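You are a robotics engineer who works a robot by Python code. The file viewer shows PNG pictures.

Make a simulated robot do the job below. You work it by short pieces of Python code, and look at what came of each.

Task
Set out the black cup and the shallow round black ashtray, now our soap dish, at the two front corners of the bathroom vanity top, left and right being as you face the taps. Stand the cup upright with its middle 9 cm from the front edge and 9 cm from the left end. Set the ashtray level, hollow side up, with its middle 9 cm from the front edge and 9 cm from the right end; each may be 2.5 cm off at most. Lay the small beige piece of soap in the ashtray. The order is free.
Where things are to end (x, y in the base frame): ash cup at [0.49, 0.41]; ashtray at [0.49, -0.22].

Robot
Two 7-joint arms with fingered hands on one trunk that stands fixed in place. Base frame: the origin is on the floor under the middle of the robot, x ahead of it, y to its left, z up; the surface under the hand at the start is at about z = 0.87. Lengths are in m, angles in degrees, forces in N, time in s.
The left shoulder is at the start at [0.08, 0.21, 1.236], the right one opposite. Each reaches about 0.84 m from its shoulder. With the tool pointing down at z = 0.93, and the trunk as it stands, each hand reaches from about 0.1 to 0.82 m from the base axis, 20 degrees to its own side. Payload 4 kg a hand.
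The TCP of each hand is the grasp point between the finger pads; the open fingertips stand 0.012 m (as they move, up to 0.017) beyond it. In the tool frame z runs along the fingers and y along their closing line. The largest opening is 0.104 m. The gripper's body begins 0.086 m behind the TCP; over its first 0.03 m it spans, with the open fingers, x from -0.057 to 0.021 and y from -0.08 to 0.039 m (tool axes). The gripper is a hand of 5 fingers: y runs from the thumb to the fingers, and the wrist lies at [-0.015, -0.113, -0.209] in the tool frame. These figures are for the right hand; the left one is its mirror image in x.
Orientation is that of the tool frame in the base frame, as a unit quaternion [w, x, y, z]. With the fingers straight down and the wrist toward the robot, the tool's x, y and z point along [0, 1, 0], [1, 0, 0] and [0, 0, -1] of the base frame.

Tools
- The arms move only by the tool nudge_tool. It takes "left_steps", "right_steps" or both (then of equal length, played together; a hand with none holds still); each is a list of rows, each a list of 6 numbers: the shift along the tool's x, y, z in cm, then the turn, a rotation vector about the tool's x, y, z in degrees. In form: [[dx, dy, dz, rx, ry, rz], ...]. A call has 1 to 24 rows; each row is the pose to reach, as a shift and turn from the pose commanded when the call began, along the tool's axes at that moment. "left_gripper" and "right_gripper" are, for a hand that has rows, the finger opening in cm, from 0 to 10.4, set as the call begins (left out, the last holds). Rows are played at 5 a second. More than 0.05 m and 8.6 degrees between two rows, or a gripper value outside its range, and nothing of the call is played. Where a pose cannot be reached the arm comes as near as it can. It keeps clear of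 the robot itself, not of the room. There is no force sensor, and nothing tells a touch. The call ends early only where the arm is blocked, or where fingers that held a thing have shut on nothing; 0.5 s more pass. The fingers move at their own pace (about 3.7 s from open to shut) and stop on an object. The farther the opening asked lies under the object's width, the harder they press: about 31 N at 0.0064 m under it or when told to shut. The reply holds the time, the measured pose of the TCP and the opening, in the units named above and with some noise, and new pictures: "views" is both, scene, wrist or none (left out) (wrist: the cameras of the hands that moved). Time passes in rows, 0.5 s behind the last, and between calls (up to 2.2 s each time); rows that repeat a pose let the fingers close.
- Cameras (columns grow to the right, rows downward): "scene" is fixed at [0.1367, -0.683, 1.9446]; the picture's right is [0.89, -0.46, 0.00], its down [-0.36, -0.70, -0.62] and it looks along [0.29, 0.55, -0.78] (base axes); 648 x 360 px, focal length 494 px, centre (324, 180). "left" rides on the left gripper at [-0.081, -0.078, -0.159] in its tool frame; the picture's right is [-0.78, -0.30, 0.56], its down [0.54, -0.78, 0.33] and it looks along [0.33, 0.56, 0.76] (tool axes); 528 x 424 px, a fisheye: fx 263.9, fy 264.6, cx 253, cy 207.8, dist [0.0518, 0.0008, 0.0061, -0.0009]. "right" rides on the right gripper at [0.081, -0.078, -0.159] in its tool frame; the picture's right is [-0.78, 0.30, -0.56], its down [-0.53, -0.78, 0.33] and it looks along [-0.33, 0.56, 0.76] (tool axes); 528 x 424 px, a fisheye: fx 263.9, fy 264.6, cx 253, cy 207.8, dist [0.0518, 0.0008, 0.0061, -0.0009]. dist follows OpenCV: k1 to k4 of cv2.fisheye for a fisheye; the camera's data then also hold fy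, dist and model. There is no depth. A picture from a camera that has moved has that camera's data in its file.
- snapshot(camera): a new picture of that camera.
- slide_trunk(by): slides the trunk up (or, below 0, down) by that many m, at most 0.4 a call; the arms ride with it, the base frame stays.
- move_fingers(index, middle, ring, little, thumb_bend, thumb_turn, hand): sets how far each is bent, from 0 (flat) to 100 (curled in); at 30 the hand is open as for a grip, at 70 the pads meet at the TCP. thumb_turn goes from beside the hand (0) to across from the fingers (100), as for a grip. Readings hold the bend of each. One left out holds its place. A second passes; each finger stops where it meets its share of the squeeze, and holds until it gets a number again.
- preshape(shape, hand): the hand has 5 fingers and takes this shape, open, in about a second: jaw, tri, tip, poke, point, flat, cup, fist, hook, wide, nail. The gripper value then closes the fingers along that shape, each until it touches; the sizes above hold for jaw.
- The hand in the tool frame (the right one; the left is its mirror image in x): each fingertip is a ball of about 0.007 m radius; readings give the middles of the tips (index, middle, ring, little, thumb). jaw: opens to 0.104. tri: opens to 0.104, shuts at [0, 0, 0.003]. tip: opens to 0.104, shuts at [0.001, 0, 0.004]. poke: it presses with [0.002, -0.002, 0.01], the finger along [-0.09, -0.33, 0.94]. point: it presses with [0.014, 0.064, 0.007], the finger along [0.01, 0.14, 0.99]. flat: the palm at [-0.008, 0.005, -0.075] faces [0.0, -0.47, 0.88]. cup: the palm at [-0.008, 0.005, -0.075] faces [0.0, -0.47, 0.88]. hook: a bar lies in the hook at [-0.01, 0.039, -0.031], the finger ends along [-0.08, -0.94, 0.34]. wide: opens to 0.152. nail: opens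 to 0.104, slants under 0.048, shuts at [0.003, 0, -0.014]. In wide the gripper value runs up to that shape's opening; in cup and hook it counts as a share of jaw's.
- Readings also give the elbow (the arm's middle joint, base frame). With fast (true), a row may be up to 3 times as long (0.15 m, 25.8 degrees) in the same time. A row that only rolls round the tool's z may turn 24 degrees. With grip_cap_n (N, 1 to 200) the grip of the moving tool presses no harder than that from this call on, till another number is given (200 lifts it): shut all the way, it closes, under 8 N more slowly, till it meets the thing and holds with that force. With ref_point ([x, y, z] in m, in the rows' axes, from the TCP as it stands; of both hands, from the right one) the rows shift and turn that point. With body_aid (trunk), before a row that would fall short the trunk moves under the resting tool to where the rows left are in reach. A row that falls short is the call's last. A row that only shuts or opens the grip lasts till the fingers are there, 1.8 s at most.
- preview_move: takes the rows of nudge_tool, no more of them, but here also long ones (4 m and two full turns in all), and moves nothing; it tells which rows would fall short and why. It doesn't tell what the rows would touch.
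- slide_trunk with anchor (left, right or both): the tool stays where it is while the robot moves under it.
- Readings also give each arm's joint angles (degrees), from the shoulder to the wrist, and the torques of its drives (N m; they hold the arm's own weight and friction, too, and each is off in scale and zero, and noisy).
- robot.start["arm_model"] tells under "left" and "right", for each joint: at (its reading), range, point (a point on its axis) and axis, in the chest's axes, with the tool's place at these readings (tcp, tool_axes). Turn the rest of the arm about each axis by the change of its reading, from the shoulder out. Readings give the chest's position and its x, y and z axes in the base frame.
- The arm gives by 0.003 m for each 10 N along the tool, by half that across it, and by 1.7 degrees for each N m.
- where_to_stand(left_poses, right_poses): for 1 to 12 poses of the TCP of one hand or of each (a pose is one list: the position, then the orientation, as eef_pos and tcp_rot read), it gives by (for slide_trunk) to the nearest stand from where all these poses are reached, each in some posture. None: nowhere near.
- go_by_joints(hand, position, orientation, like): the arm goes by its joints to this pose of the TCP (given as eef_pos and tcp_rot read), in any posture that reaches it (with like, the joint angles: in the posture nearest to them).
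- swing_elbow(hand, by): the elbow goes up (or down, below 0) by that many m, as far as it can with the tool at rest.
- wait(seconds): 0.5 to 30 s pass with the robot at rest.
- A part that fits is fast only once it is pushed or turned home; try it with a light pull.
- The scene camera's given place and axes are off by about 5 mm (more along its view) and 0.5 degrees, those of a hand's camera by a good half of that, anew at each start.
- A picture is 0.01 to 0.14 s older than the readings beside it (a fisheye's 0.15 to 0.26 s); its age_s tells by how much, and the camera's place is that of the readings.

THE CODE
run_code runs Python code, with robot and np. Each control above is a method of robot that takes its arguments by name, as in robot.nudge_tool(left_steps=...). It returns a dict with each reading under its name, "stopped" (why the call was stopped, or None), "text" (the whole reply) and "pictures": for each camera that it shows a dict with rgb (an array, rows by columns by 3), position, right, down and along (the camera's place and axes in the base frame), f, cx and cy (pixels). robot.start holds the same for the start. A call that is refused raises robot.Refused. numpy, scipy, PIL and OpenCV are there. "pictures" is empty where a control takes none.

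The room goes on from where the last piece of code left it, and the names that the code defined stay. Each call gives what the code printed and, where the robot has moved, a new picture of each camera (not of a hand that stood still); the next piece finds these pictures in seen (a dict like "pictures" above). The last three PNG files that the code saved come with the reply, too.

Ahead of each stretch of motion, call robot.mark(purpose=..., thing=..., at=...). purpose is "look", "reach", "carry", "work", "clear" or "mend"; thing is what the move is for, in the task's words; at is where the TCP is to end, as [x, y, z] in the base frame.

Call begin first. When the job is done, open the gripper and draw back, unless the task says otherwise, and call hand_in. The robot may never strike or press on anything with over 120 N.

Request:
begin()

```text
The code runs in /workdir/runs/start0.
clock: 0.0
left_eef_pos: [0.5662, 0.2014, 1.148]
left_tcp_rot: [-0.001, 0.707, 0.707, 0.0]
left_grip_width: 0.1036
left_shape: jaw
left_bend: [30.0, 30.0, 30.0, 30.0, 30.0, 97.0]
left_fingertips: [[-0.0063, 0.0585, 0.0035], [0.0117, 0.059, 0.0043], [0.0282, 0.0597, -0.0002], [0.0429, 0.0576, -0.0184], [0.0, -0.0584, 0.002]]
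left_joint angles: [17.5, 65.4, -22.0, 92.0, 22.6, -114.3, 15.9]
left_joint torques: [1.02, 14.42, 2.05, 1.65, -0.06, 0.98, -0.3]
left_elbow: [0.3313, 0.2971, 1.0953]
right_eef_pos: [0.5251, -0.2738, 1.1691]
right_tcp_rot: [-0.001, 0.707, 0.707, -0.001]
right_grip_width: 0.1037
right_shape: jaw
right_bend: [30.0, 30.0, 30.0, 30.0, 30.0, 97.0]
right_fingertips: [[0.0059, 0.0581, 0.0033], [-0.0115, 0.0588, 0.0039], [-0.0285, 0.0589, -0.0003], [-0.0428, 0.0568, -0.0188], [0.0005, -0.0586, 0.0021]]
right_joint angles: [36.5, 69.9, -28.5, 97.3, 41.1, -115.5, 17.6]
right_joint torques: [0.33, 13.97, 4.3, 1.72, -0.2, 0.58, 0.02]
right_elbow: [0.2966, -0.3815, 1.1166]
trunk travel left (down, up): [-0.611, 0.229]
chest position: [0.0035, -0.0004, 1.235]
chest axes: [[1.0, 0.0, -0.0031], [0.0, 1.0, 0.0003], [0.0031, -0.0003, 1.0]]
at 0 s; pictures: scene, right, left
```

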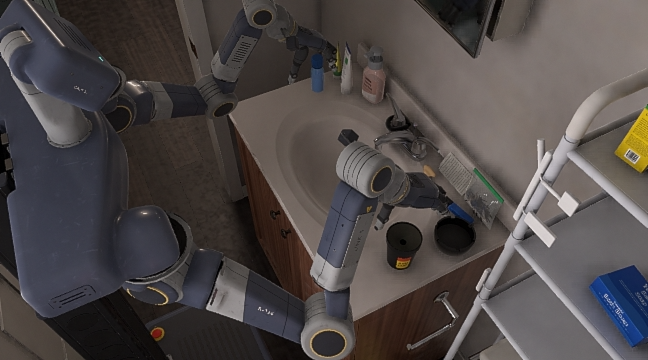

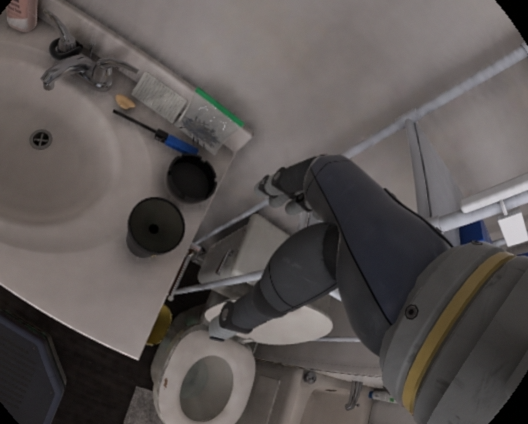

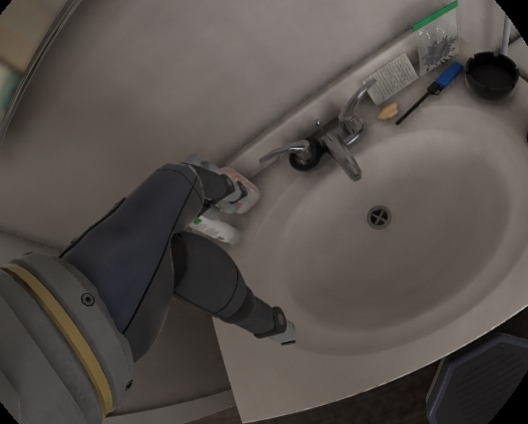

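```python
import cv2, json
from PIL import Image
S=robot.start
print(S.keys())
for k,p in S['pictures'].items():
    print(k,{a:(b if a!='rgb' else b.shape) for a,b in p.items()})
    Image.fromarray(p['rgb']).resize((p['rgb'].shape[1]*3,p['rgb'].shape[0]*3),Image.LANCZOS).save(f's_{k}.png')
print(json.dumps(S['arm_model'],default=str))
```

```text
dict_keys(['stopped', 'text', 'clock', 'left_eef_pos', 'left_tcp_rot', 'left_grip_width', 'left_shape', 'left_bend', 'left_fingertips', 'left_joint angles', 'left_joint torques', 'left_elbow', 'right_eef_pos', 'right_tcp_rot', 'right_grip_width', 'right_shape', 'right_bend', 'right_fingertips', 'right_joint angles', 'right_joint torques', 'right_elbow', 'trunk travel left (down, up)', 'chest position', 'chest axes', 'pictures', 'arm_model'])
scene {'position': array([ 0.1367, -0.683 ,  1.9446]), 'right': array([ 0.8889, -0.4582,  0.    ]), 'down': array([-0.3586, -0.6958, -0.6223]), 'along': array([ 0.2851,  0.5531, -0.7828]), 'f': 494.5, 'cx': 324.0, 'cy': 180.0, 'age_s': 0.082, 'rgb': (360, 648, 3)}
right {'position': array([ 0.4461, -0.1943,  1.3273]), 'right': array([ 0.2968, -0.7753,  0.5575]), 'down': array([-0.7771, -0.5354, -0.3309]), 'along': array([ 0.5551, -0.3351, -0.7614]), 'f': 263.9, 'cx': 253.0, 'cy': 207.8, 'fy': 264.6, 'dist': array([ 0.0518,  0.0008,  0.0061, -0.0009]), 'model': 'fisheye', 'age_s': 0.247, 'rgb': (424, 528, 3)}
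left {'position': array([0.489 , 0.1207, 1.3086]), 'right': array([-0.2978, -0.7758, -0.5563]), 'down': array([-0.7776,  0.5351, -0.33  ]), 'along': array([ 0.5537,  0.3343, -0.7626]), 'f': 263.9, 'cx': 253.0, 'cy': 207.8, 'fy': 264.6, 'dist': array([ 0.0518,  0.0008,  0.0061, -0.0009]), 'model': 'fisheye', 'age_s': 0.172, 'rgb': (424, 528, 3)}
{"left": {"at": [17.49, 65.37, -21.98, 91.95, 22.58, -114.26, 15.93], "range": [[-107.0, 107.0], [-66.0, 124.0], [-147.0, 147.0], [2.0, 147.0], [-164.0, 164.0], [-115.0, 115.0], [-172.0, 172.0]], "point": [[0.076, 0.2104, 0.0703], [0.0762, 0.2104, 0.0003], [0.1543, 0.235, -0.037], [0.3271, 0.2971, -0.1409], [0.3525, 0.2679, -0.0508], [0.444, 0.2169, 0.1243], [0.4864, 0.2169, 0.0686]], "axis": [[-0.0031, 0.0003, 1.0], [0.3006, -0.9538, 0.0012], [-0.8683, -0.2731, 0.4141], [0.131, -0.9314, -0.3396], [-0.4485, 0.2498, -0.8581], [-0.2185, -0.9617, -0.1657], [-0.6058, 0.0005, 0.7956]], "slides": [false, false, false, false, false, false, false], "tcp": [0.5585, 0.2018, -0.0843], "tool_axes": [[0.0002, 1.0, -0.0005], [1.0, -0.0002, 0.005], [0.005, -0.0005, -1.0]]}, "right": {"at": [36.54, 69.9, -28.51, 97.33, 41.1, -115.52, 17.61], "range": [[-107.0, 107.0], [-66.0, 124.0], [-147.0, 147.0], [2.0, 147.0], [-164.0, 164.0], [-115.0, 115.0], [-172.0, 172.0]], "point": [[0.076, -0.2096, 0.0704], [0.0762, -0.2096, 0.0004], [0.1442, -0.2599, -0.0303], [0.2924, -0.3815, -0.1185], [0.3167, -0.3446, -0.0309], [0.4031, -0.2888, 0.1452], [0.4455, -0.2889, 0.0895]], "axis": [[0.0031, -0.0003, -1.0], [-0.5954, -0.8034, -0.0016], [0.7556, -0.5592, -0.3412], [-0.3928, -0.8036, 0.4472], [0.4235, 0.2736, 0.8636], [0.2406, -0.953, 0.1839], [0.6056, -0.0006, -0.7957]], "slides": [false, false, false, false, false, false, false], "tcp": [0.5176, -0.274, -0.0635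], "tool_axes": [[0.0001, 1.0, -0.0007], [1.0, -0.0001, 0.0048], [0.0048, -0.0007, -1.0]]}}
at 0 s; pictures: s_scene.png, s_right.png, s_left.png
```

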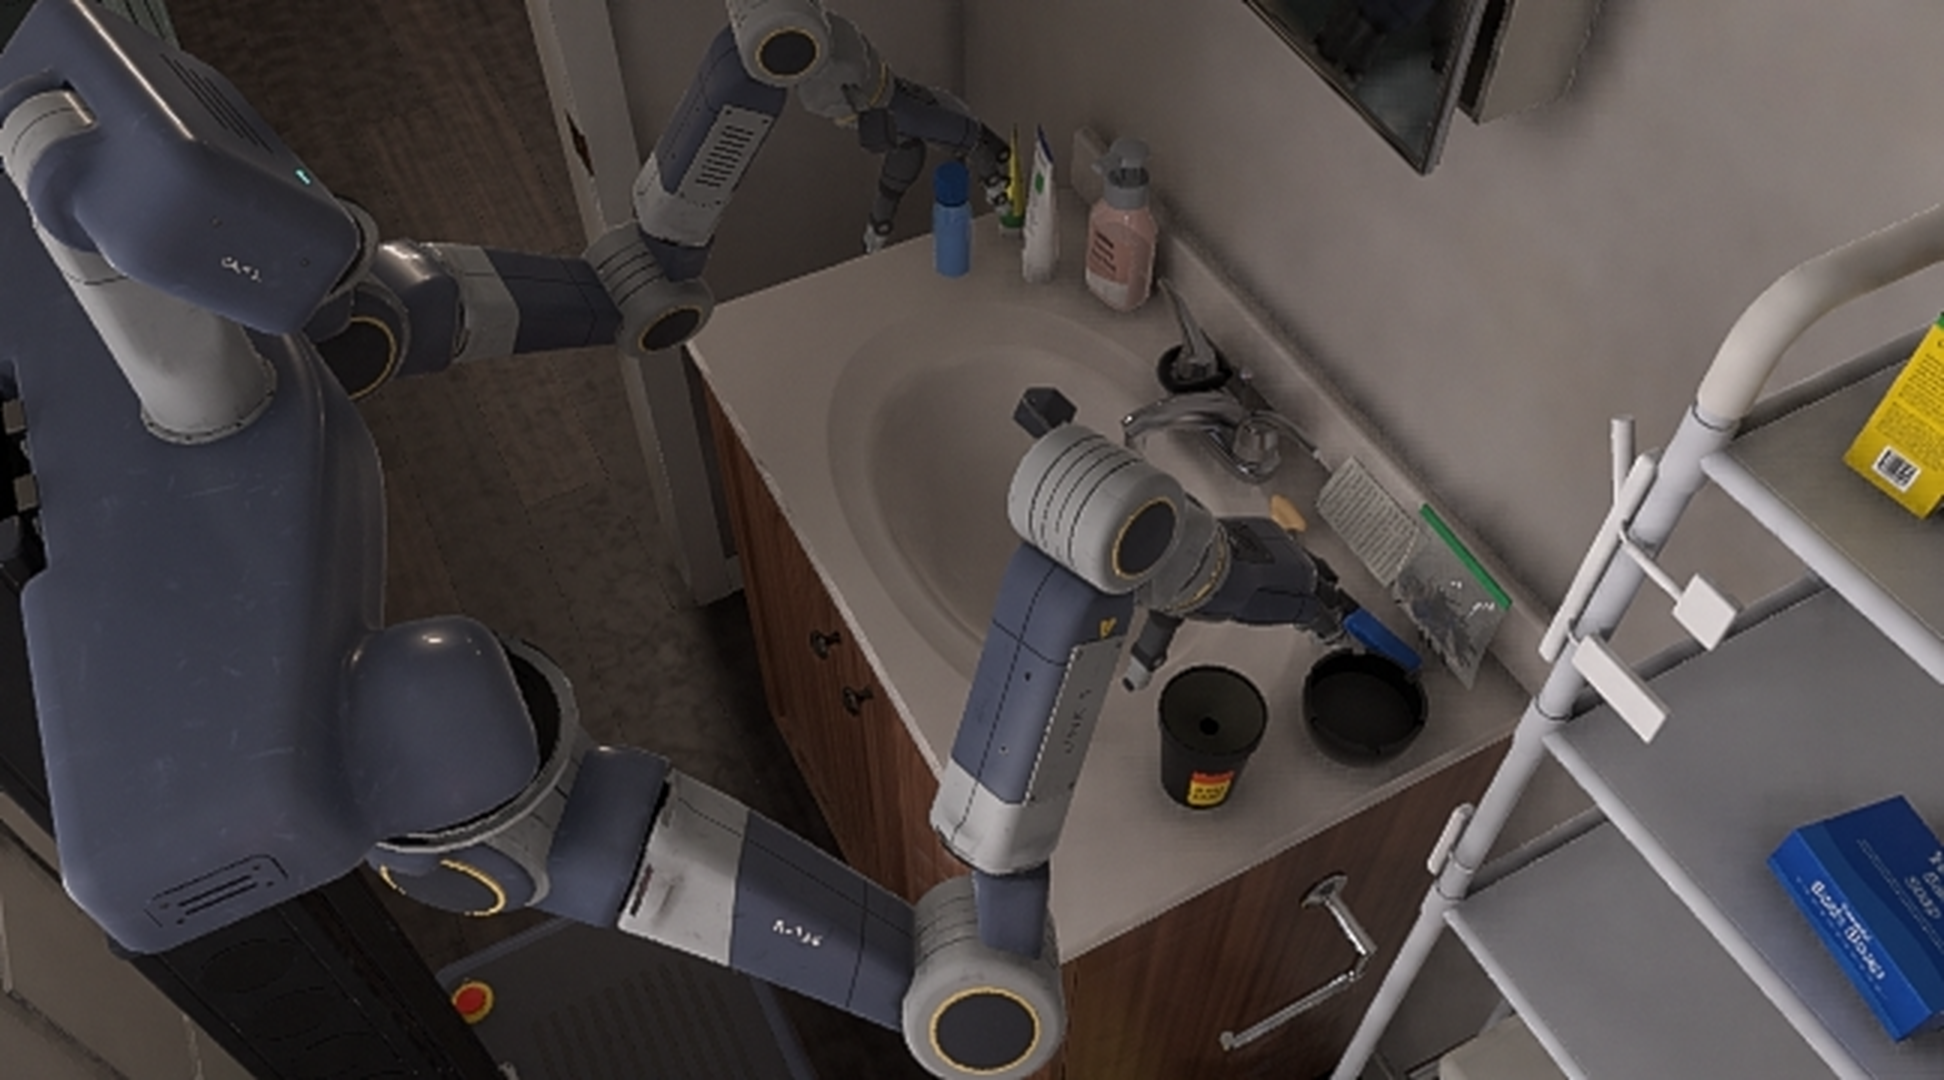

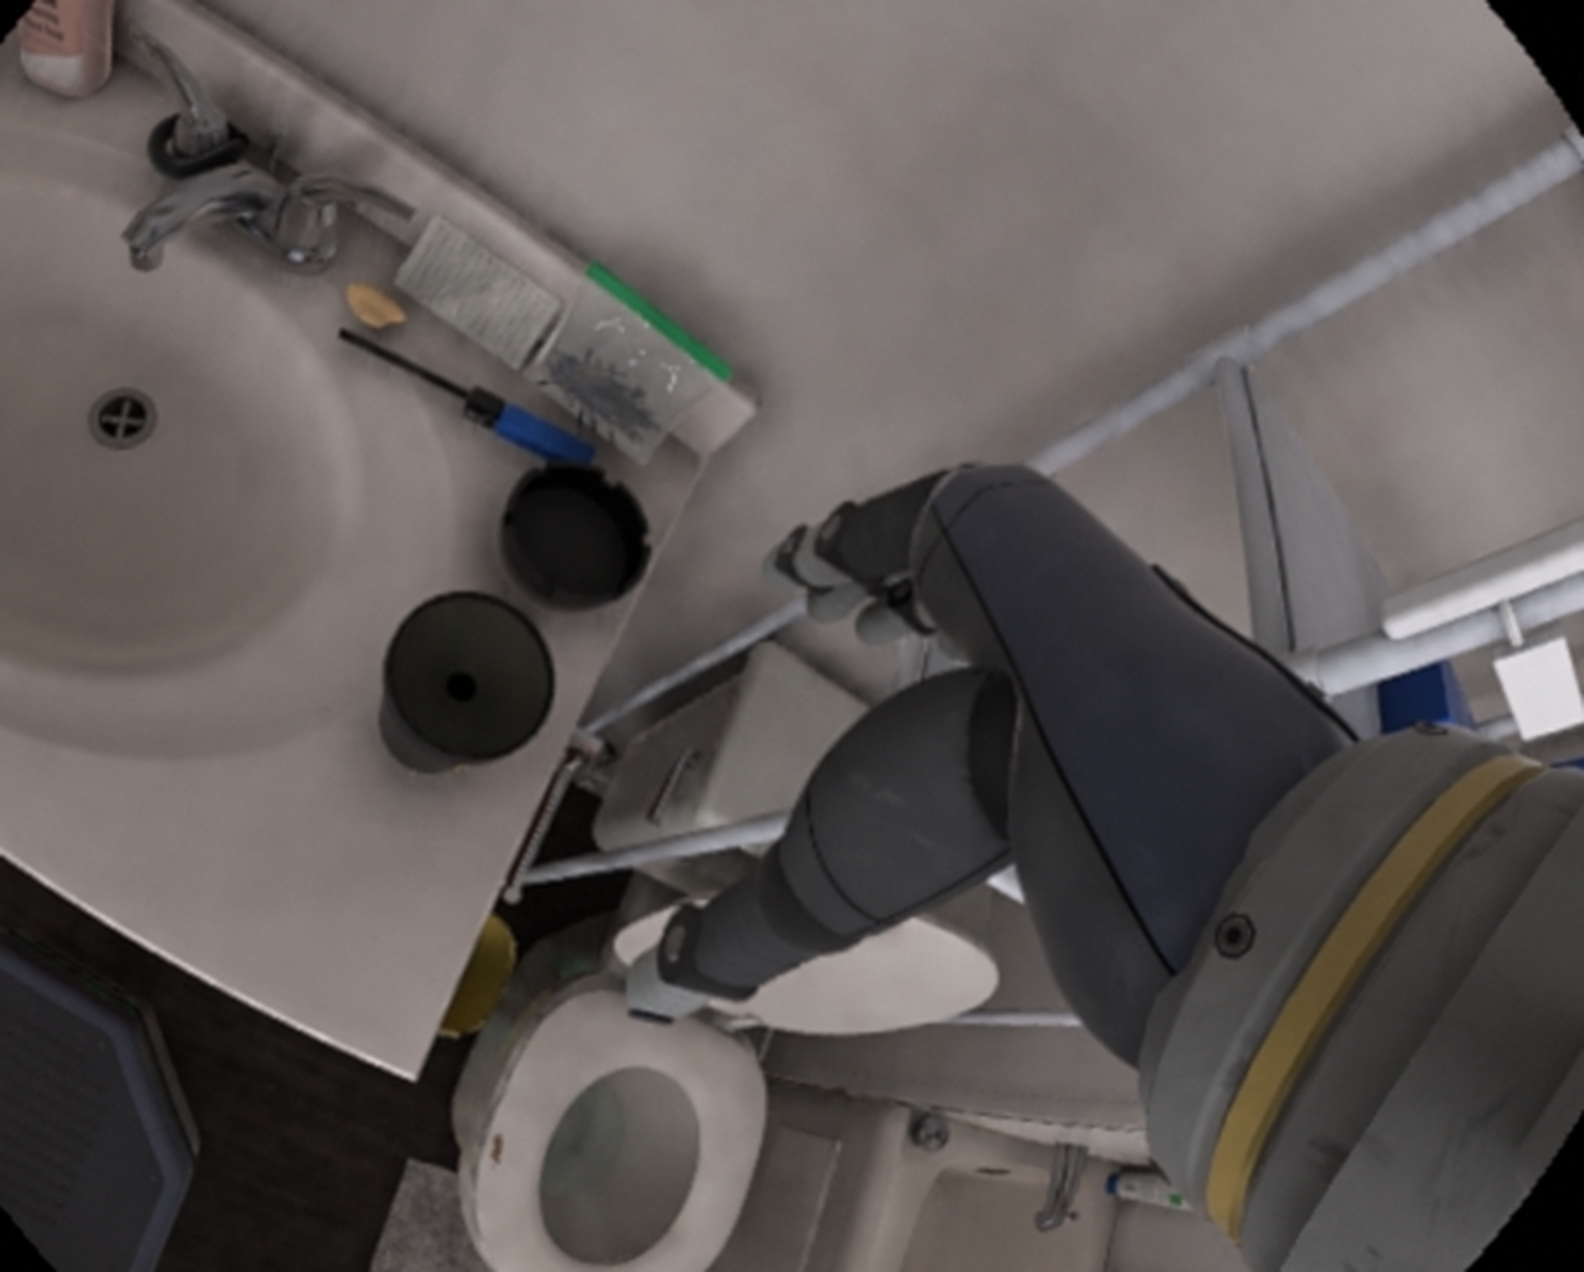

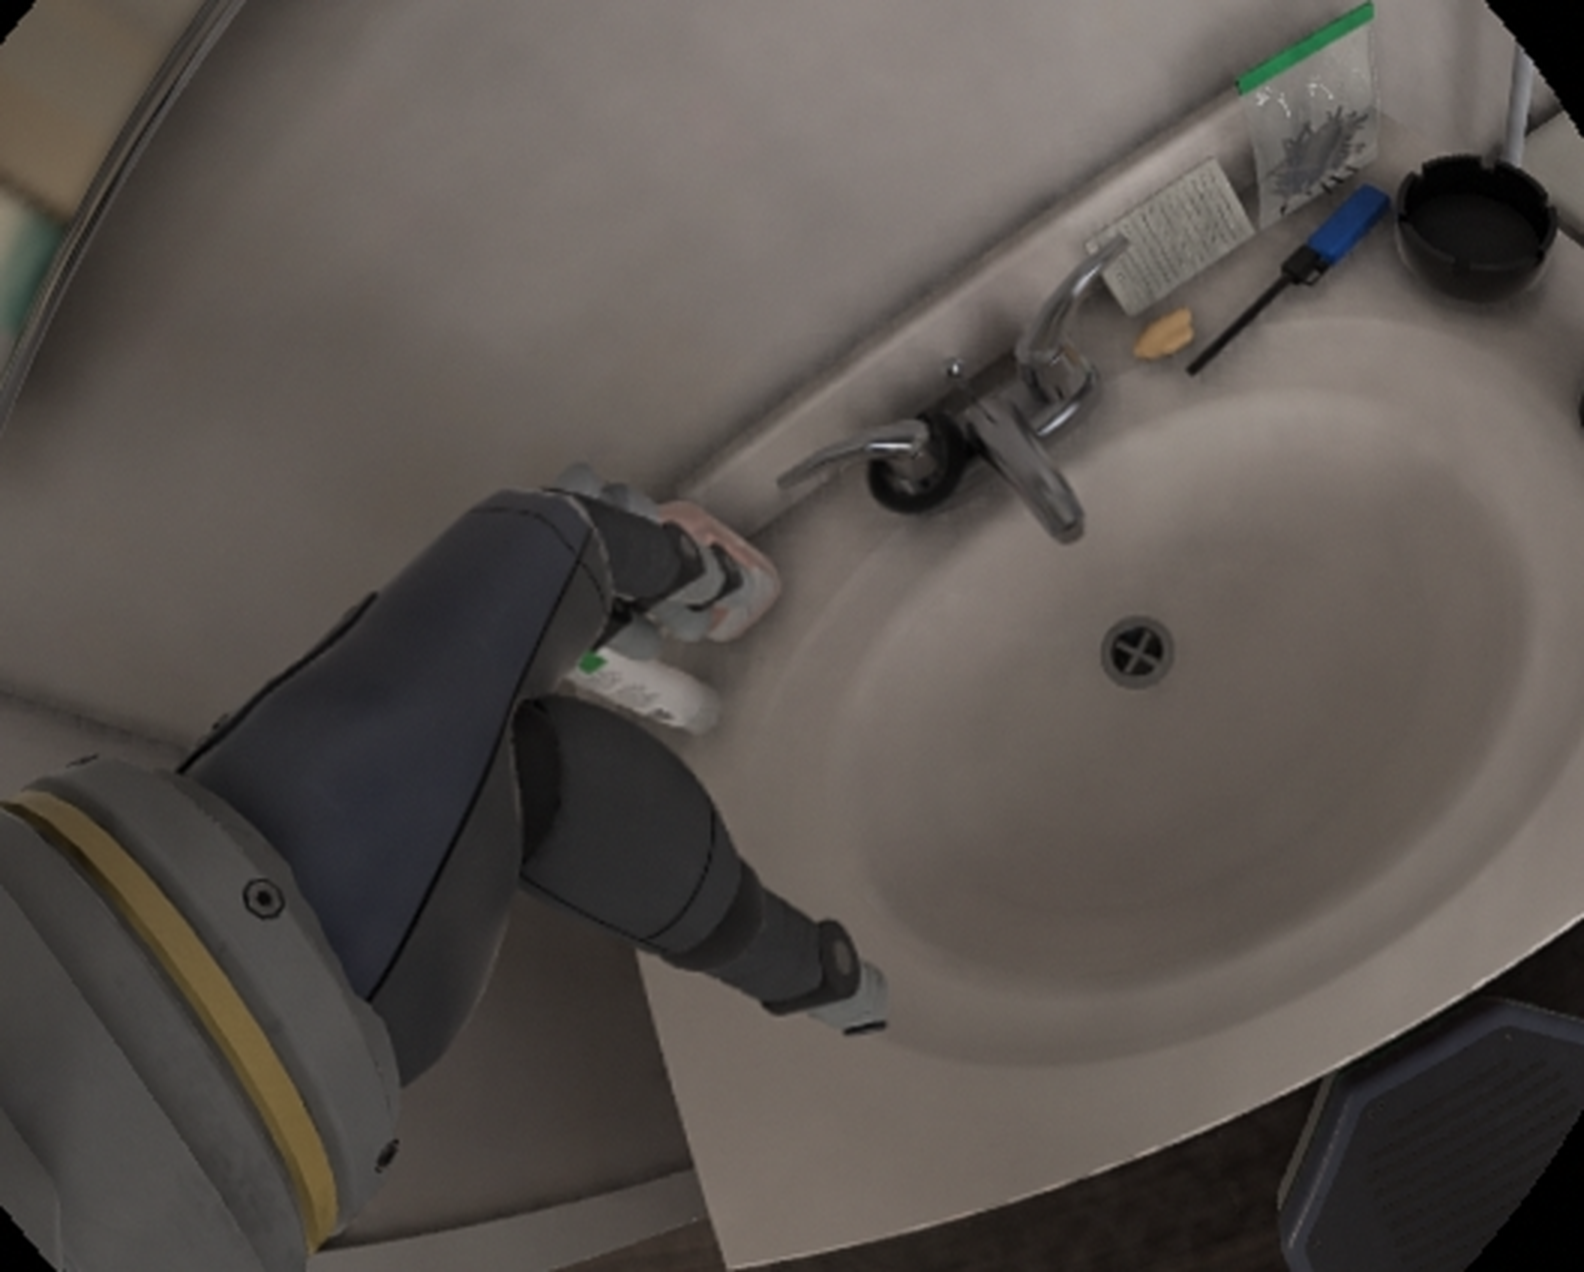

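```python
from scipy.spatial.transform import Rotation as Rot, Slerp
from scipy.optimize import least_squares
np.set_printoptions(precision=4,suppress=True,linewidth=150)
def camR(p): return np.array([p['right'],p['down'],p['along']],float)
def ray(p,u,v):
    if p.get('model')=='fisheye':
        x=(u-p['cx'])/p['f']; y=(v-p['cy'])/p['fy']; td=np.hypot(x,y); k=p['dist']; t=td
        for _ in range(30):
            t=td/(1+k[0]*t**2+k[1]*t**4+k[2]*t**6+k[3]*t**8)
        d=np.array([np.sin(t)*x/max(td,1e-9),np.sin(t)*y/max(td,1e-9),np.cos(t)])
    else:
        d=np.array([(u-p['cx'])/p['f'],(v-p['cy'])/p['f'],1.]); d/=np.linalg.norm(d)
    return camR(p).T@d
def proj(p,P):
    P=np.asarray(P,float); q=(P-np.array(p['position']))@camR(p).T
    if p.get('model')=='fisheye':
        r=np.hypot(q[...,0],q[...,1]); t=np.arctan2(r,q[...,2]); k=p['dist']
        td=t*(1+k[0]*t**2+k[1]*t**4+k[2]*t**6+k[3]*t**8); r=np.maximum(r,1e-9)
        return np.stack([p['cx']+p['f']*td*q[...,0]/r,p['cy']+p['fy']*td*q[...,1]/r],-1)
    return np.stack([p['cx']+p['f']*q[...,0]/q[...,2],p['cy']+p['f']*q[...,1]/q[...,2]],-1)
def onz(p,u,v,z):
    d=ray(p,u,v); o=np.array(p['position']); return o+d*(z-o[2])/d[2]
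def tri(obs):
    A=np.zeros((3,3));b=np.zeros(3)
    for p,u,v in obs:
        d=ray(p,u,v);M=np.eye(3)-np.outer(d,d);A+=M;b+=M@np.array(p['position'])
    X=np.linalg.solve(A,b)
    return X,[np.round(proj(p,X)-[u,v],1) for p,u,v in obs]
def crop(p,u0,v0,u1,v1,s=8,gamma=0.7,name=None,pts=None,grid=10):
    im=p['rgb'][v0:v1,u0:u1].astype(np.float32)/255
    im=(np.clip(im,0,1)**gamma*255).astype(np.uint8)
    im=cv2.resize(im,None,fx=s,fy=s,interpolation=cv2.INTER_CUBIC)
    if grid:
        for u in range((u0//grid+1)*grid,u1,grid):
            x=int((u-u0+.5)*s); cv2.line(im,(x,0),(x,8),(255,255,0),1); cv2.putText(im,str(u),(x-12,20),0,0.38,(255,255,0),1)
        for v in range((v0//grid+1)*grid,v1,grid):
            y=int((v-v0+.5)*s); cv2.line(im,(0,y),(8,y),(255,255,0),1); cv2.putText(im,str(v),(10,y+4),0,0.38,(255,255,0),1)
    if pts is not None:
        for q in proj(p,np.array(pts)).reshape(-1,2):
            cv2.circle(im,(int((q[0]-u0+.5)*s),int((q[1]-v0+.5)*s)),1,(255,0,0),-1)
    if name: Image.fromarray(im).save(name)
    return im
def ortho(p,x0,x1,y0,y1,z,res=0.001,gamma=0.7,name=None,step=0.05):
    xs=np.arange(x1,x0,-res); ys=np.arange(y1,y0,-res)
    X,Y=np.meshgrid(xs,ys,indexing='ij'); uv=proj(p,np.stack([X,Y,np.full_like(X,z)],-1)).astype(np.float32)
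    im=cv2.remap(p['rgb'],uv[...,0],uv[...,1],cv2.INTER_CUBIC); im=((im/255.)**gamma*255).astype(np.uint8)
    ov=im.copy()
    for x in np.arange(np.ceil(x0/step)*step,x1,step):
        r=int(round((x1-x)/res)); cv2.line(ov,(0,r),(im.shape[1],r),(0,255,255),1); cv2.putText(im,'%.2f'%x,(2,r-2),0,0.4,(255,255,0),1);cv2.putText(ov,'%.2f'%x,(2,r-2),0,0.4,(255,255,0),1)
    for y in np.arange(np.ceil(y0/step)*step,y1,step):
        c=int(round((y1-y)/res)); cv2.line(ov,(c,0),(c,im.shape[0]),(0,255,255),1); cv2.putText(im,'%.2f'%y,(c+2,12),0,0.4,(255,255,0),1);cv2.putText(ov,'%.2f'%y,(c+2,12),0,0.4,(255,255,0),1)
    im=cv2.addWeighted(im,0.75,ov,0.25,0)
    if name: Image.fromarray(im).save(name)
    return im
P0=S['pictures']; sc,rc,lc=P0['scene'],P0['right'],P0['left']
def t3(u,v): return ((u+.5)/3-.5,(v+.5)/3-.5)
print('soap',tri([(sc,*t3(1288,513)),(rc,*t3(374,305)),(lc,*t3(1165,336))]))
print('drain',tri([(rc,*t3(123,418)),(lc,*t3(1137,652))]))
print('lighter tip',tri([(rc,*t3(342,334)),(lc,*t3(1191,372))]))
print('green L',tri([(sc,*t3(1424,508)),(rc,*t3(591,265)),(lc,*t3(1240,86))]))
print('green R',tri([(sc,*t3(1510,605)),(rc,*t3(730,375)),(lc,*t3(1373,8))]))
print('cup hole',tri([(sc,*t3(1209,724)),(rc,*t3(461,687))]))
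print('FR',onz(rc,*t3(416,1080),0.87),'FL',onz(lc,*t3(729,1268),0.87))
crop(sc,370,150,510,280,s=8,name='a.png')
crop(rc,100,70,260,270,s=6,name='b.png')
crop(lc,350,20,528,140,s=7,name='c.png')
```

```text
soap (array([ 0.8074, -0.031 ,  0.8764]), [array([ 1. , -1.2]), array([-0.8,  1.4]), array([0.5, 0.1])])
drain (array([0.6848, 0.0992, 0.755 ]), [array([-0.2,  0.2]), array([-0.1, -0.3])])
lighter tip (array([ 0.778 , -0.0275,  0.8715]), [array([-0.2,  0.3]), array([-0.2, -0.4])])
green L (array([ 0.8425, -0.1465,  0.9885]), [array([ 1.1, -1.5]), array([-1.2,  1.8]), array([ 0.7, -0.2])])
green R (array([ 0.8393, -0.2596,  0.9882]), [array([ 0.9, -1. ]), array([-1.2,  1.4]), array([ 0.3, -0.4])])
cup hole (array([ 0.5867, -0.222 ,  0.94  ]), [array([ 1.1, -0.5]), array([-1.2,  1.5])])
FR [ 0.403  -0.3026  0.87  ] FL [0.4031 0.4938 0.87  ]
at 0 s; pictures: a.png, b.png, c.png
```

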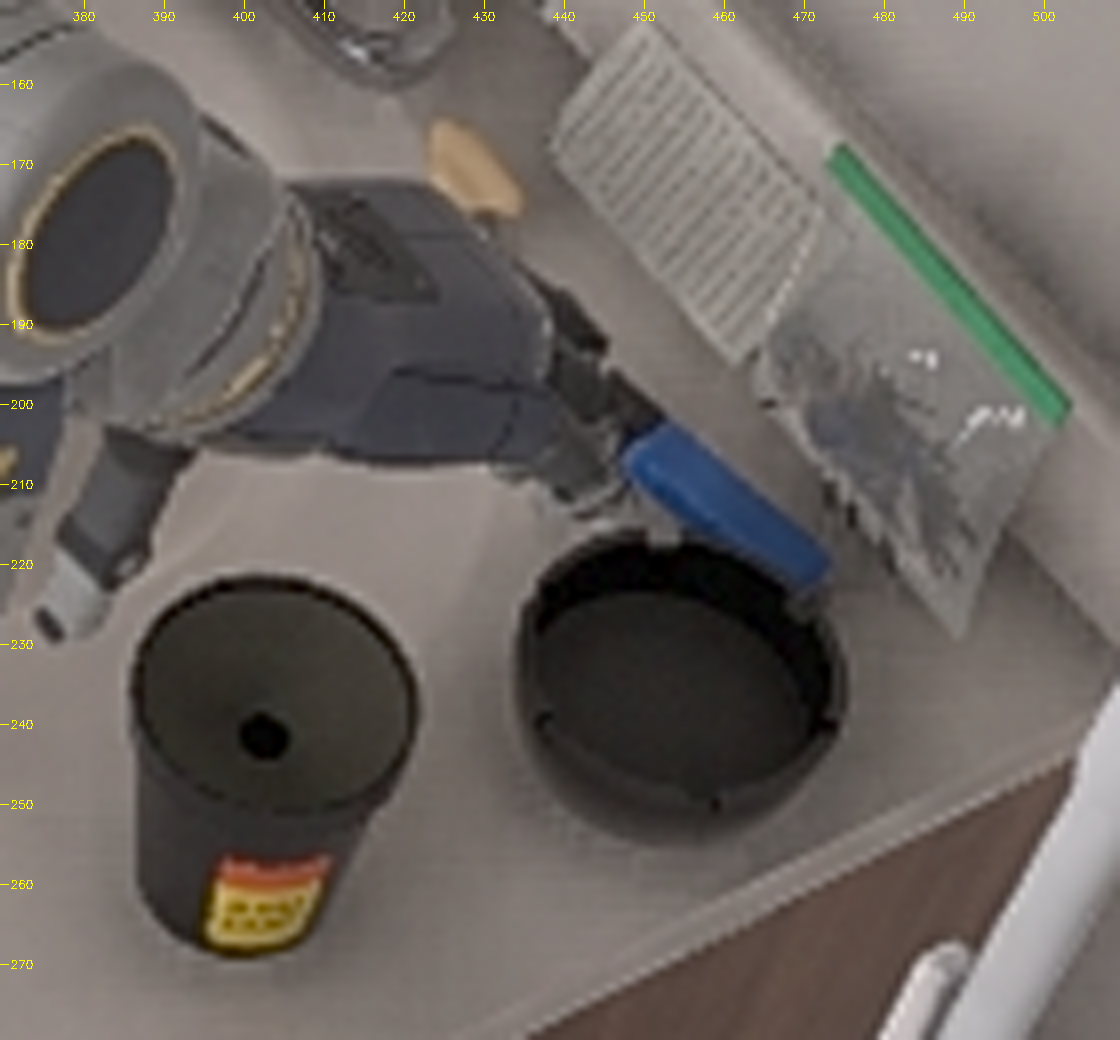

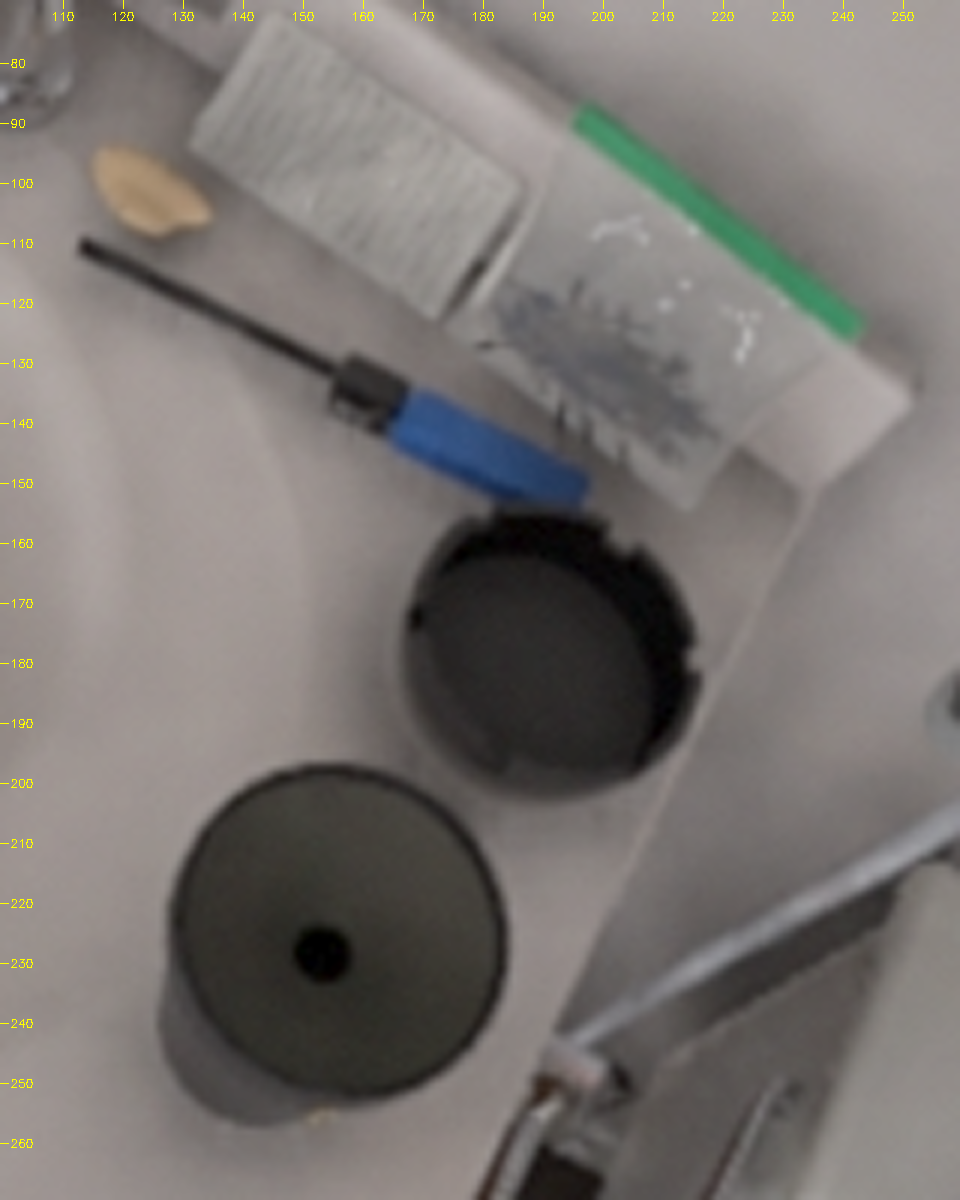

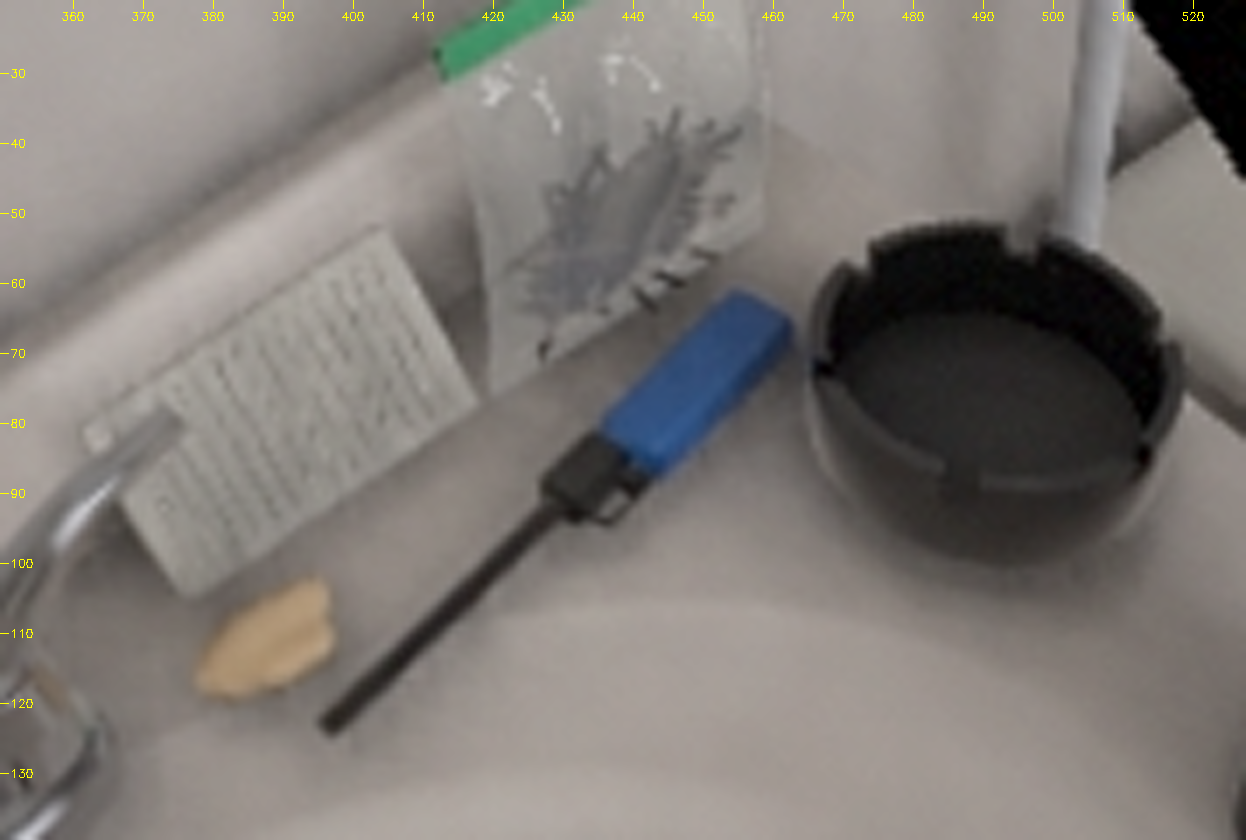

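```python
def cp(u0,v0,s): return lambda x,y:(u0+(x+.5)/s-.5,v0+(y+.5)/s-.5)
A=cp(370,150,8);B=cp(100,70,6);C=cp(350,20,7)
def fitcirc(obs,x0):
    def f(x):
        r=[]
        for p,pts in obs:
            for u,v in pts:
                P=onz(p,u,v,x[2]); r.append(np.hypot(P[0]-x[0],P[1]-x[1])-x[3])
        return r
    s=least_squares(f,x0); return s.x,np.abs(s.fun).max()
cup_sc=[A(*q) for q in [(131,700),(160,625),(255,575),(360,607),(420,705),(385,790),(290,820),(190,790)]]
cup_rc=[B(*q) for q in [(168,930),(215,810),(330,762),(450,812),(508,940),(470,1055),(350,1107),(230,1050)]]
print('cup rim',fitcirc([(sc,cup_sc),(rc,cup_rc)],[.58,-.22,.96,.04]))
ash_l=[C(*q) for q in [(812,330),(880,238),(970,222),(1110,260),(1180,370),(1120,470),(1020,490),(900,455)]]
ash_r=[B(*q) for q in [(410,620),(450,535),(560,505),(670,585),(700,690),(650,765),(560,785),(450,725)]]
ash_s=[A(*q) for q in [(522,650),(560,565),(630,532),(760,560),(840,680),(800,775),(700,810),(590,775)]]
print('ash rim',fitcirc([(lc,ash_l),(rc,ash_r)],[.7,-.25,.9,.05]),fitcirc([(lc,ash_l),(rc,ash_r),(sc,ash_s)],[.7,-.25,.9,.05]))
for n,o in dict(cardBL=[(rc,*B(189,148)),(lc,*C(187,598))],cardBR=[(rc,*B(436,320)),(lc,*C(481,404))],cardTR=[(rc,*B(523,188)),(lc,*C(384,228))],cardTL=[(rc,*t3(437,215)),(lc,*C(80,430))],
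   handle=[(rc,*t3(412,214)),(lc,*C(180,418))],bagBR=[(rc,*B(690,512)),(lc,*C(765,232))],spout=[(rc,*t3(143,255)),(lc,*t3(1068,530))],soapR=[(rc,*B(212,217)),(lc,*C(320,580))],soapR2=[(rc,*B(160,236)),(lc,*C(335,645))],soapL=[(rc,*B(96,153)),(lc,*C(195,685))]).items():
    print(n,tri(o))
ortho(rc,.35,.92,-.36,.2,0.867,res=0.0005,name='a.png')
ortho(lc,.35,.92,-.36,.55,0.867,res=0.0007,name='b.png')
ortho(sc,.35,.92,-.36,.55,0.867,res=0.0007,name='c.png')
```

```text
cup rim (array([ 0.5881, -0.2226,  0.9592,  0.0426]), np.float64(0.004126430145403107))
ash rim (array([ 0.7374, -0.2397,  0.8998,  0.0504]), np.float64(0.0013551377378447499)) (array([ 0.7358, -0.2413,  0.8981,  0.0506]), np.float64(0.006931157316925514))
cardBL (array([ 0.8449, -0.0258,  0.8689]), [array([-0.1,  0.1]), array([-0. , -0.1])])
cardBR (array([ 0.8458, -0.1399,  0.8665]), [array([-0.4,  0.5]), array([-0.3, -0.6])])
cardTR (array([ 0.8779, -0.1388,  0.9171]), [array([-0.2,  0.3]), array([-0.2, -0.3])])
cardTL (array([ 0.8795, -0.0252,  0.9168]), [array([-0.2,  0.2]), array([-0.1, -0.3])])
handle (array([ 0.8229, -0.0306,  0.9579]), [array([-0.4,  0.5]), array([-0.3, -0.6])])
bagBR (array([ 0.8443, -0.2607,  0.8614]), [array([-0.6,  0.8]), array([-0.6, -1. ])])
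spout (array([0.7172, 0.0994, 0.9028]), [array([-0.6,  0.6]), array([-0.4, -0.8])])
soapR (array([ 0.8156, -0.0547,  0.8789]), [array([-0.2,  0.2]), array([-0.1, -0.3])])
soapR2 (array([ 0.7977, -0.045 ,  0.8752]), [array([-0.3,  0.4]), array([-0.3, -0.5])])
soapL (array([ 0.8111, -0.0061,  0.8774]), [array([-0.1,  0.1]), array([-0.1, -0.2])])
at 0 s; pictures: a.png, b.png, c.png
```

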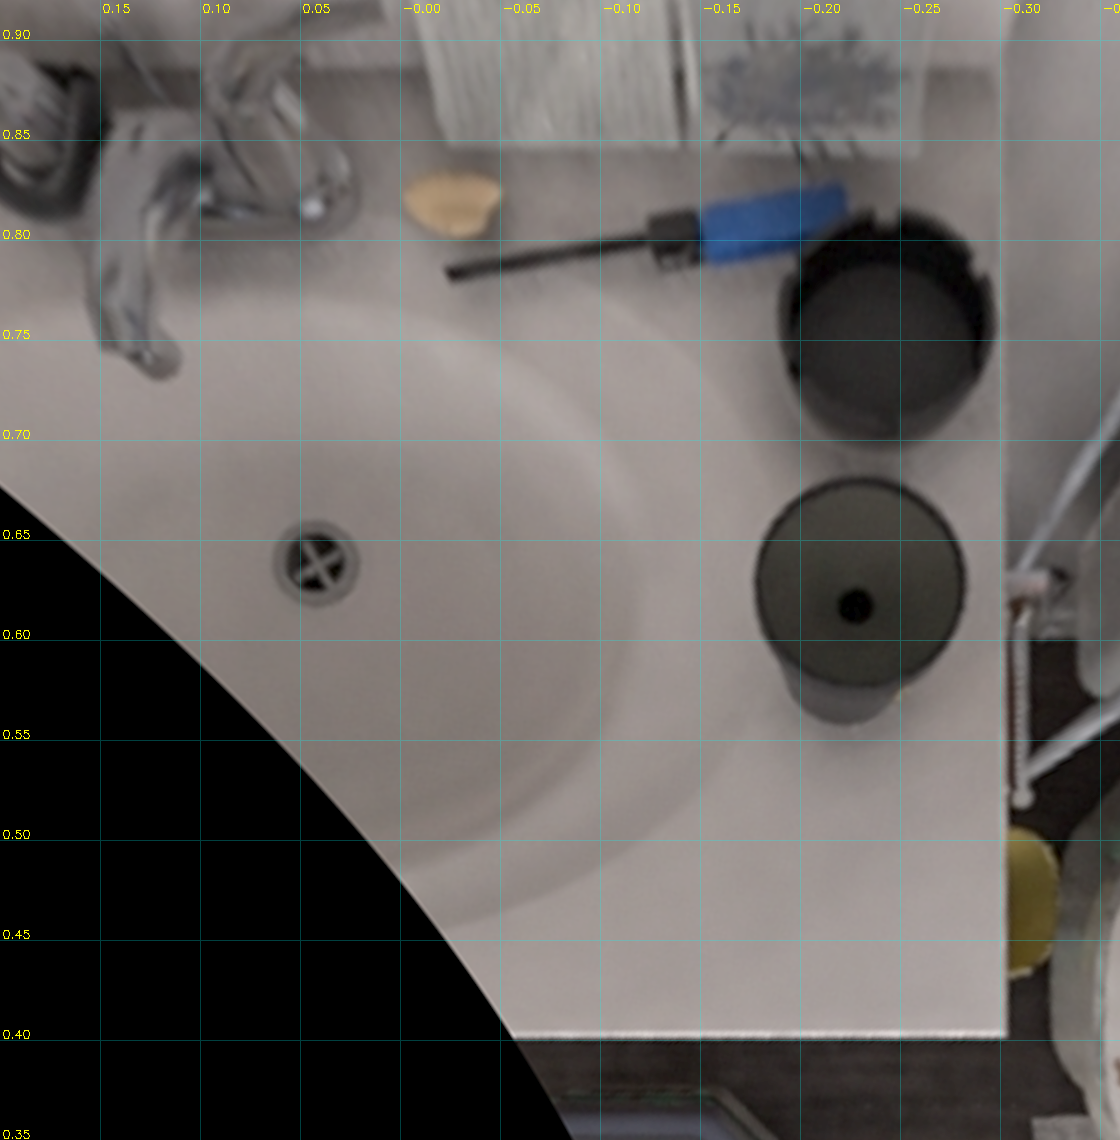

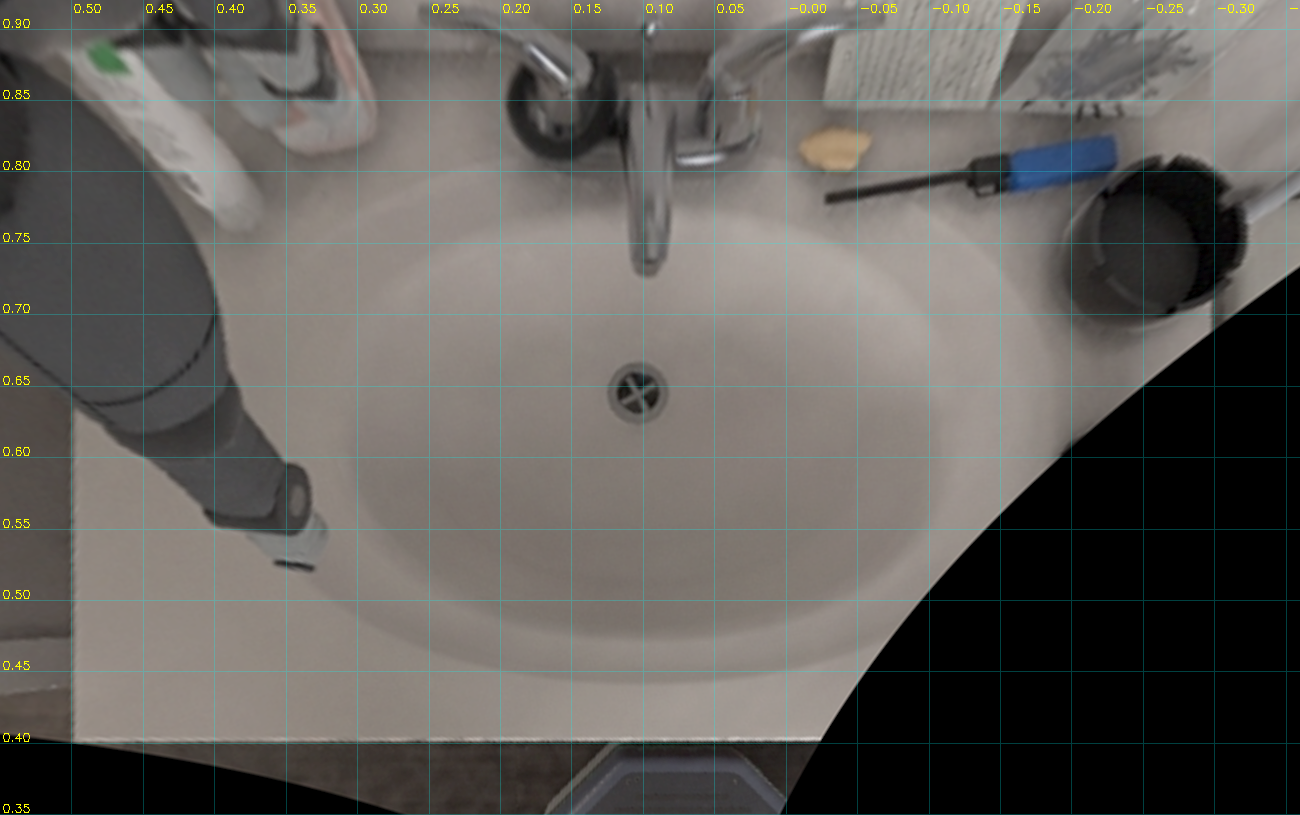

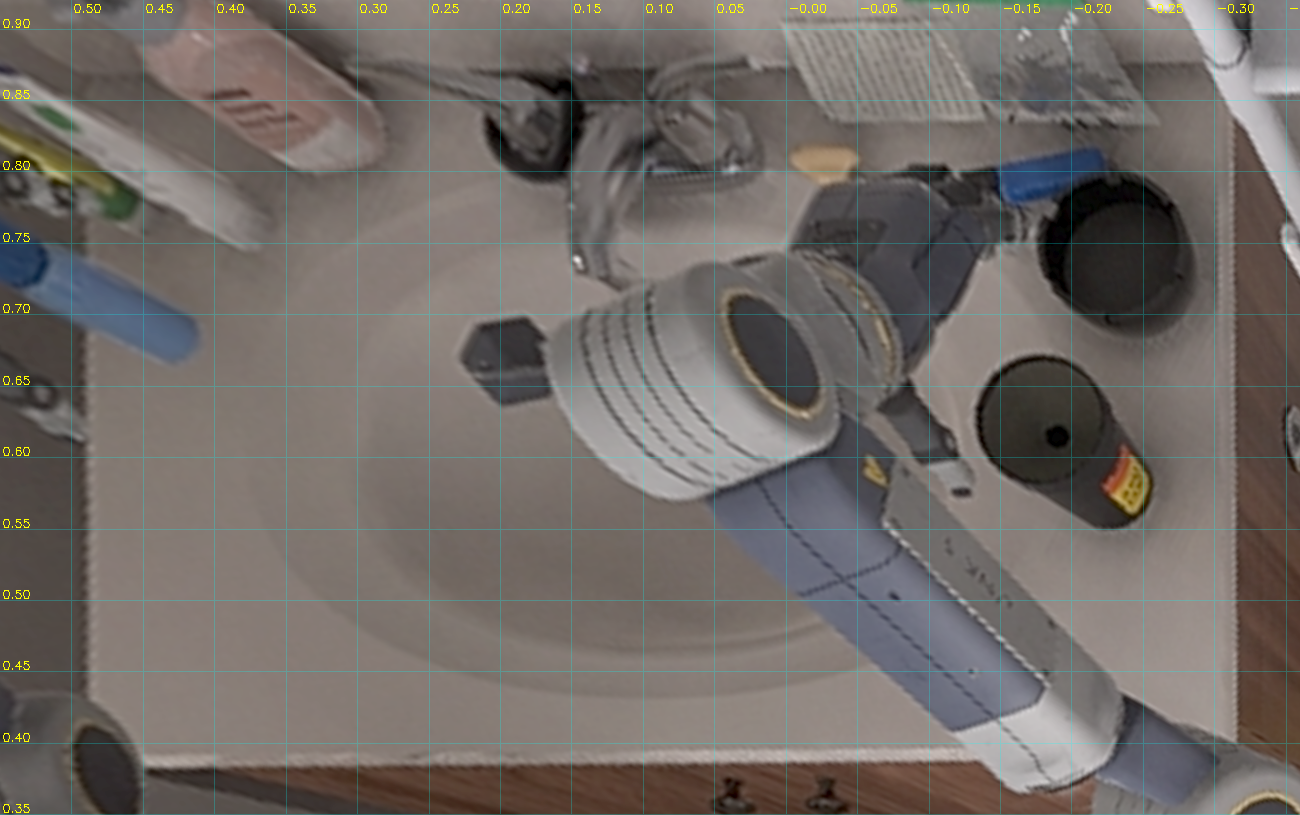

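```python
def adj(p,x):
    q=dict(p); R=Rot.from_rotvec(np.radians(x[3:6])).as_matrix()
    q['position']=np.array(p['position'])+x[:3]
    for k in('right','down','along'): q[k]=R@np.array(p[k])
    return q
corr=[{'s':A(549,150),'r':B(189,148),'l':C(187,598)},{'s':A(736,368),'r':B(436,320),'l':C(481,404)},{'s':A(826,208),'r':B(523,188),'l':C(384,228)},
{'s':A(835,152),'r':B(581,112),'l':C(439,66)},{'s':A(1066,415),'r':B(858,332),'l':t3(1373,10)},{'s':A(474,169),'r':B(150,191),'l':C(270,642)},
{'s':A(735,503),'r':B(490,453),'l':C(697,383)},{'s':A(768,402),'r':B(486,345),'l':C(545,350)},{'s':A(264,737),'r':B(323,955)},
{'r':t3(123,418),'l':t3(1137,652)},{'r':B(82,246),'l':C(326,726)},{'s':t3(685,340),'l':t3(729,1269)}][:-1]
def ba(x):
    cams={'s':adj(sc,x[:6]),'r':adj(rc,x[6:12]),'l':adj(lc,x[12:18])}; r=[]
    for c in corr:
        o=[(cams[k],*v) for k,v in c.items()]; X,_=tri(o)
        for p,u,v in o: r+=list((proj(p,X)-[u,v])/0.4)
    zt,xf,yr,yl=x[18:22]
    for k,uv in front: r.append((onz(cams[k],*uv,zt)[0]-xf)/0.001)
    for k,uv in rightE: r.append((onz(cams[k],*uv,zt)[1]-yr)/0.0015)
    for k,uv in leftE: r.append((onz(cams[k],*uv,zt)[1]-yl)/0.0015)
    r+=list(x[:3]/.005)+list(x[3:6]/.4)+list(x[6:9]/.002)+list(x[9:12]/.25)+list(x[12:15]/.002)+list(x[15:18]/.25)
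    return r
front=[('r',proj(rc,[.4025,-.1,.867])),('r',proj(rc,[.403,-.29,.867])),('l',proj(lc,[.4025,.48,.867])),('l',proj(lc,[.403,0,.867]))]
rightE=[('r',proj(rc,[.42,-.303,.867])),('r',proj(rc,[.7,-.302,.867]))]
leftE=[('l',proj(lc,[.42,.498,.867])),('l',proj(lc,[.6,.498,.867])),('s',proj(sc,[.5,.488,.867]))]
s=least_squares(ba,np.r_[np.zeros(18),.867,.402,-.303,.498],x_scale=np.r_[[.005]*3,[.4]*3,[.002]*3,[.25]*3,[.002]*3,[.25]*3,[.003]*4]);print(s.x.round(4),s.cost)
XS=s.x[:6]; sc2,rc2,lc2=adj(sc,s.x[:6]),adj(rc,s.x[6:12]),adj(lc,s.x[12:18])
print('cup rim',fitcirc([(sc2,cup_sc[:5]),(rc2,cup_rc)],[.58,-.22,.96,.04]))
print('ash rim',fitcirc([(lc2,ash_l),(rc2,ash_r),(sc2,ash_s)],[.7,-.25,.9,.05]))
for c in corr: print(tri([({'s':sc2,'r':rc2,'l':lc2}[k],*v) for k,v in c.items()]))
# rack posts (vertical lines)
def post(obs):
    A_=[];b_=[]
    for p,u,v in obs:
        d=ray(p,u,v); n=np.array([-d[1],d[0]]);n/=np.linalg.norm(n);A_.append(n);b_.append(n@np.array(p['position'])[:2])
    return np.linalg.lstsq(np.array(A_),np.array(b_),rcond=None)[:2]
print('front post',post([(sc2,*t3(1550,710)),(sc2,*t3(1455,880)),(rc2,*t3(1330,675)),(rc2,*t3(700,842))]))
print('hook',tri([(sc2,*t3(1705,612)),(rc2,*t3(1540,688))]))
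print('back post?',post([(lc2,*t3(1518,100)),(rc2,*t3(1235,358)),(rc2,*t3(700,665))]))
def circ(x,y,z,r,n=60): 
    a=np.linspace(0,2*np.pi,n,endpoint=False); return np.c_[x+r*np.cos(a),y+r*np.sin(a),np.full(n,z)]
crop(sc,255,0,375,100,s=10,name='a.png',gamma=.55)
```

```text
[ 0.0022 -0.001   0.0002  0.3296  0.0495 -0.5385 -0.0004  0.0001 -0.0011 -0.0744 -0.034  -0.0878  0.      0.0001  0.0011 -0.2063 -0.0298  0.0566
  0.8685  0.403  -0.3027  0.4951] 44.62357065517413
cup rim (array([ 0.5893, -0.2232,  0.9629,  0.0424]), np.float64(0.0015533814624229536))
ash rim (array([ 0.7369, -0.2421,  0.9005,  0.0505]), np.float64(0.0031215499125824622))
(array([ 0.8485, -0.0281,  0.8647]), [array([-0.2, -0.6]), array([0.9, 0.5]), array([0.1, 0.6])])
(array([ 0.8449, -0.1411,  0.8678]), [array([ 0.2, -0.1]), array([-0.2,  0.1]), array([0.1, 0. ])])
(array([ 0.8705, -0.1363,  0.9268]), [array([0.4, 1.6]), array([-1.3, -2. ]), array([ 0.5, -0.6])])
(array([ 0.8472, -0.147 ,  0.9872]), [array([ 0.1, -0.2]), array([-0.1,  0.3]), array([ 0., -0.])])
(array([ 0.8424, -0.2614,  0.9872]), [array([-0. , -0.1]), array([0.1, 0.4]), array([-0.2, -0.1])])
(array([ 0.8104, -0.0327,  0.8774]), [array([-0.2,  0. ]), array([0.1, 0.1]), array([-0.2, -0.2])])
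(array([ 0.8034, -0.1886,  0.8748]), [array([-0.6,  0. ]), array([0.6, 0.4]), array([-0.6, -0.3])])
(array([ 0.8386, -0.1629,  0.8794]), [array([ 0.3, -0.3]), array([-0.1,  0.3]), array([0.2, 0.2])])
(array([ 0.5881, -0.223 ,  0.9423]), [array([0.1, 0. ]), array([-0.1,  0.1])])
(array([0.6852, 0.0975, 0.755 ]), [array([-0.,  0.]), array([ 0. , -0.1])])
(array([ 0.7781, -0.0281,  0.8733]), [array([ 0.2, -0.2]), array([0.2, 0.3])])
front post (array([ 0.6259, -0.4413]), array([0.]))
hook (array([ 0.6388, -0.4808,  1.3367]), [array([-7.8, 15.4]), array([  9.5, -21.6])])
back post? (array([ 0.8498, -0.4464]), array([0.]))
at 0 s; pictures: a.png
```

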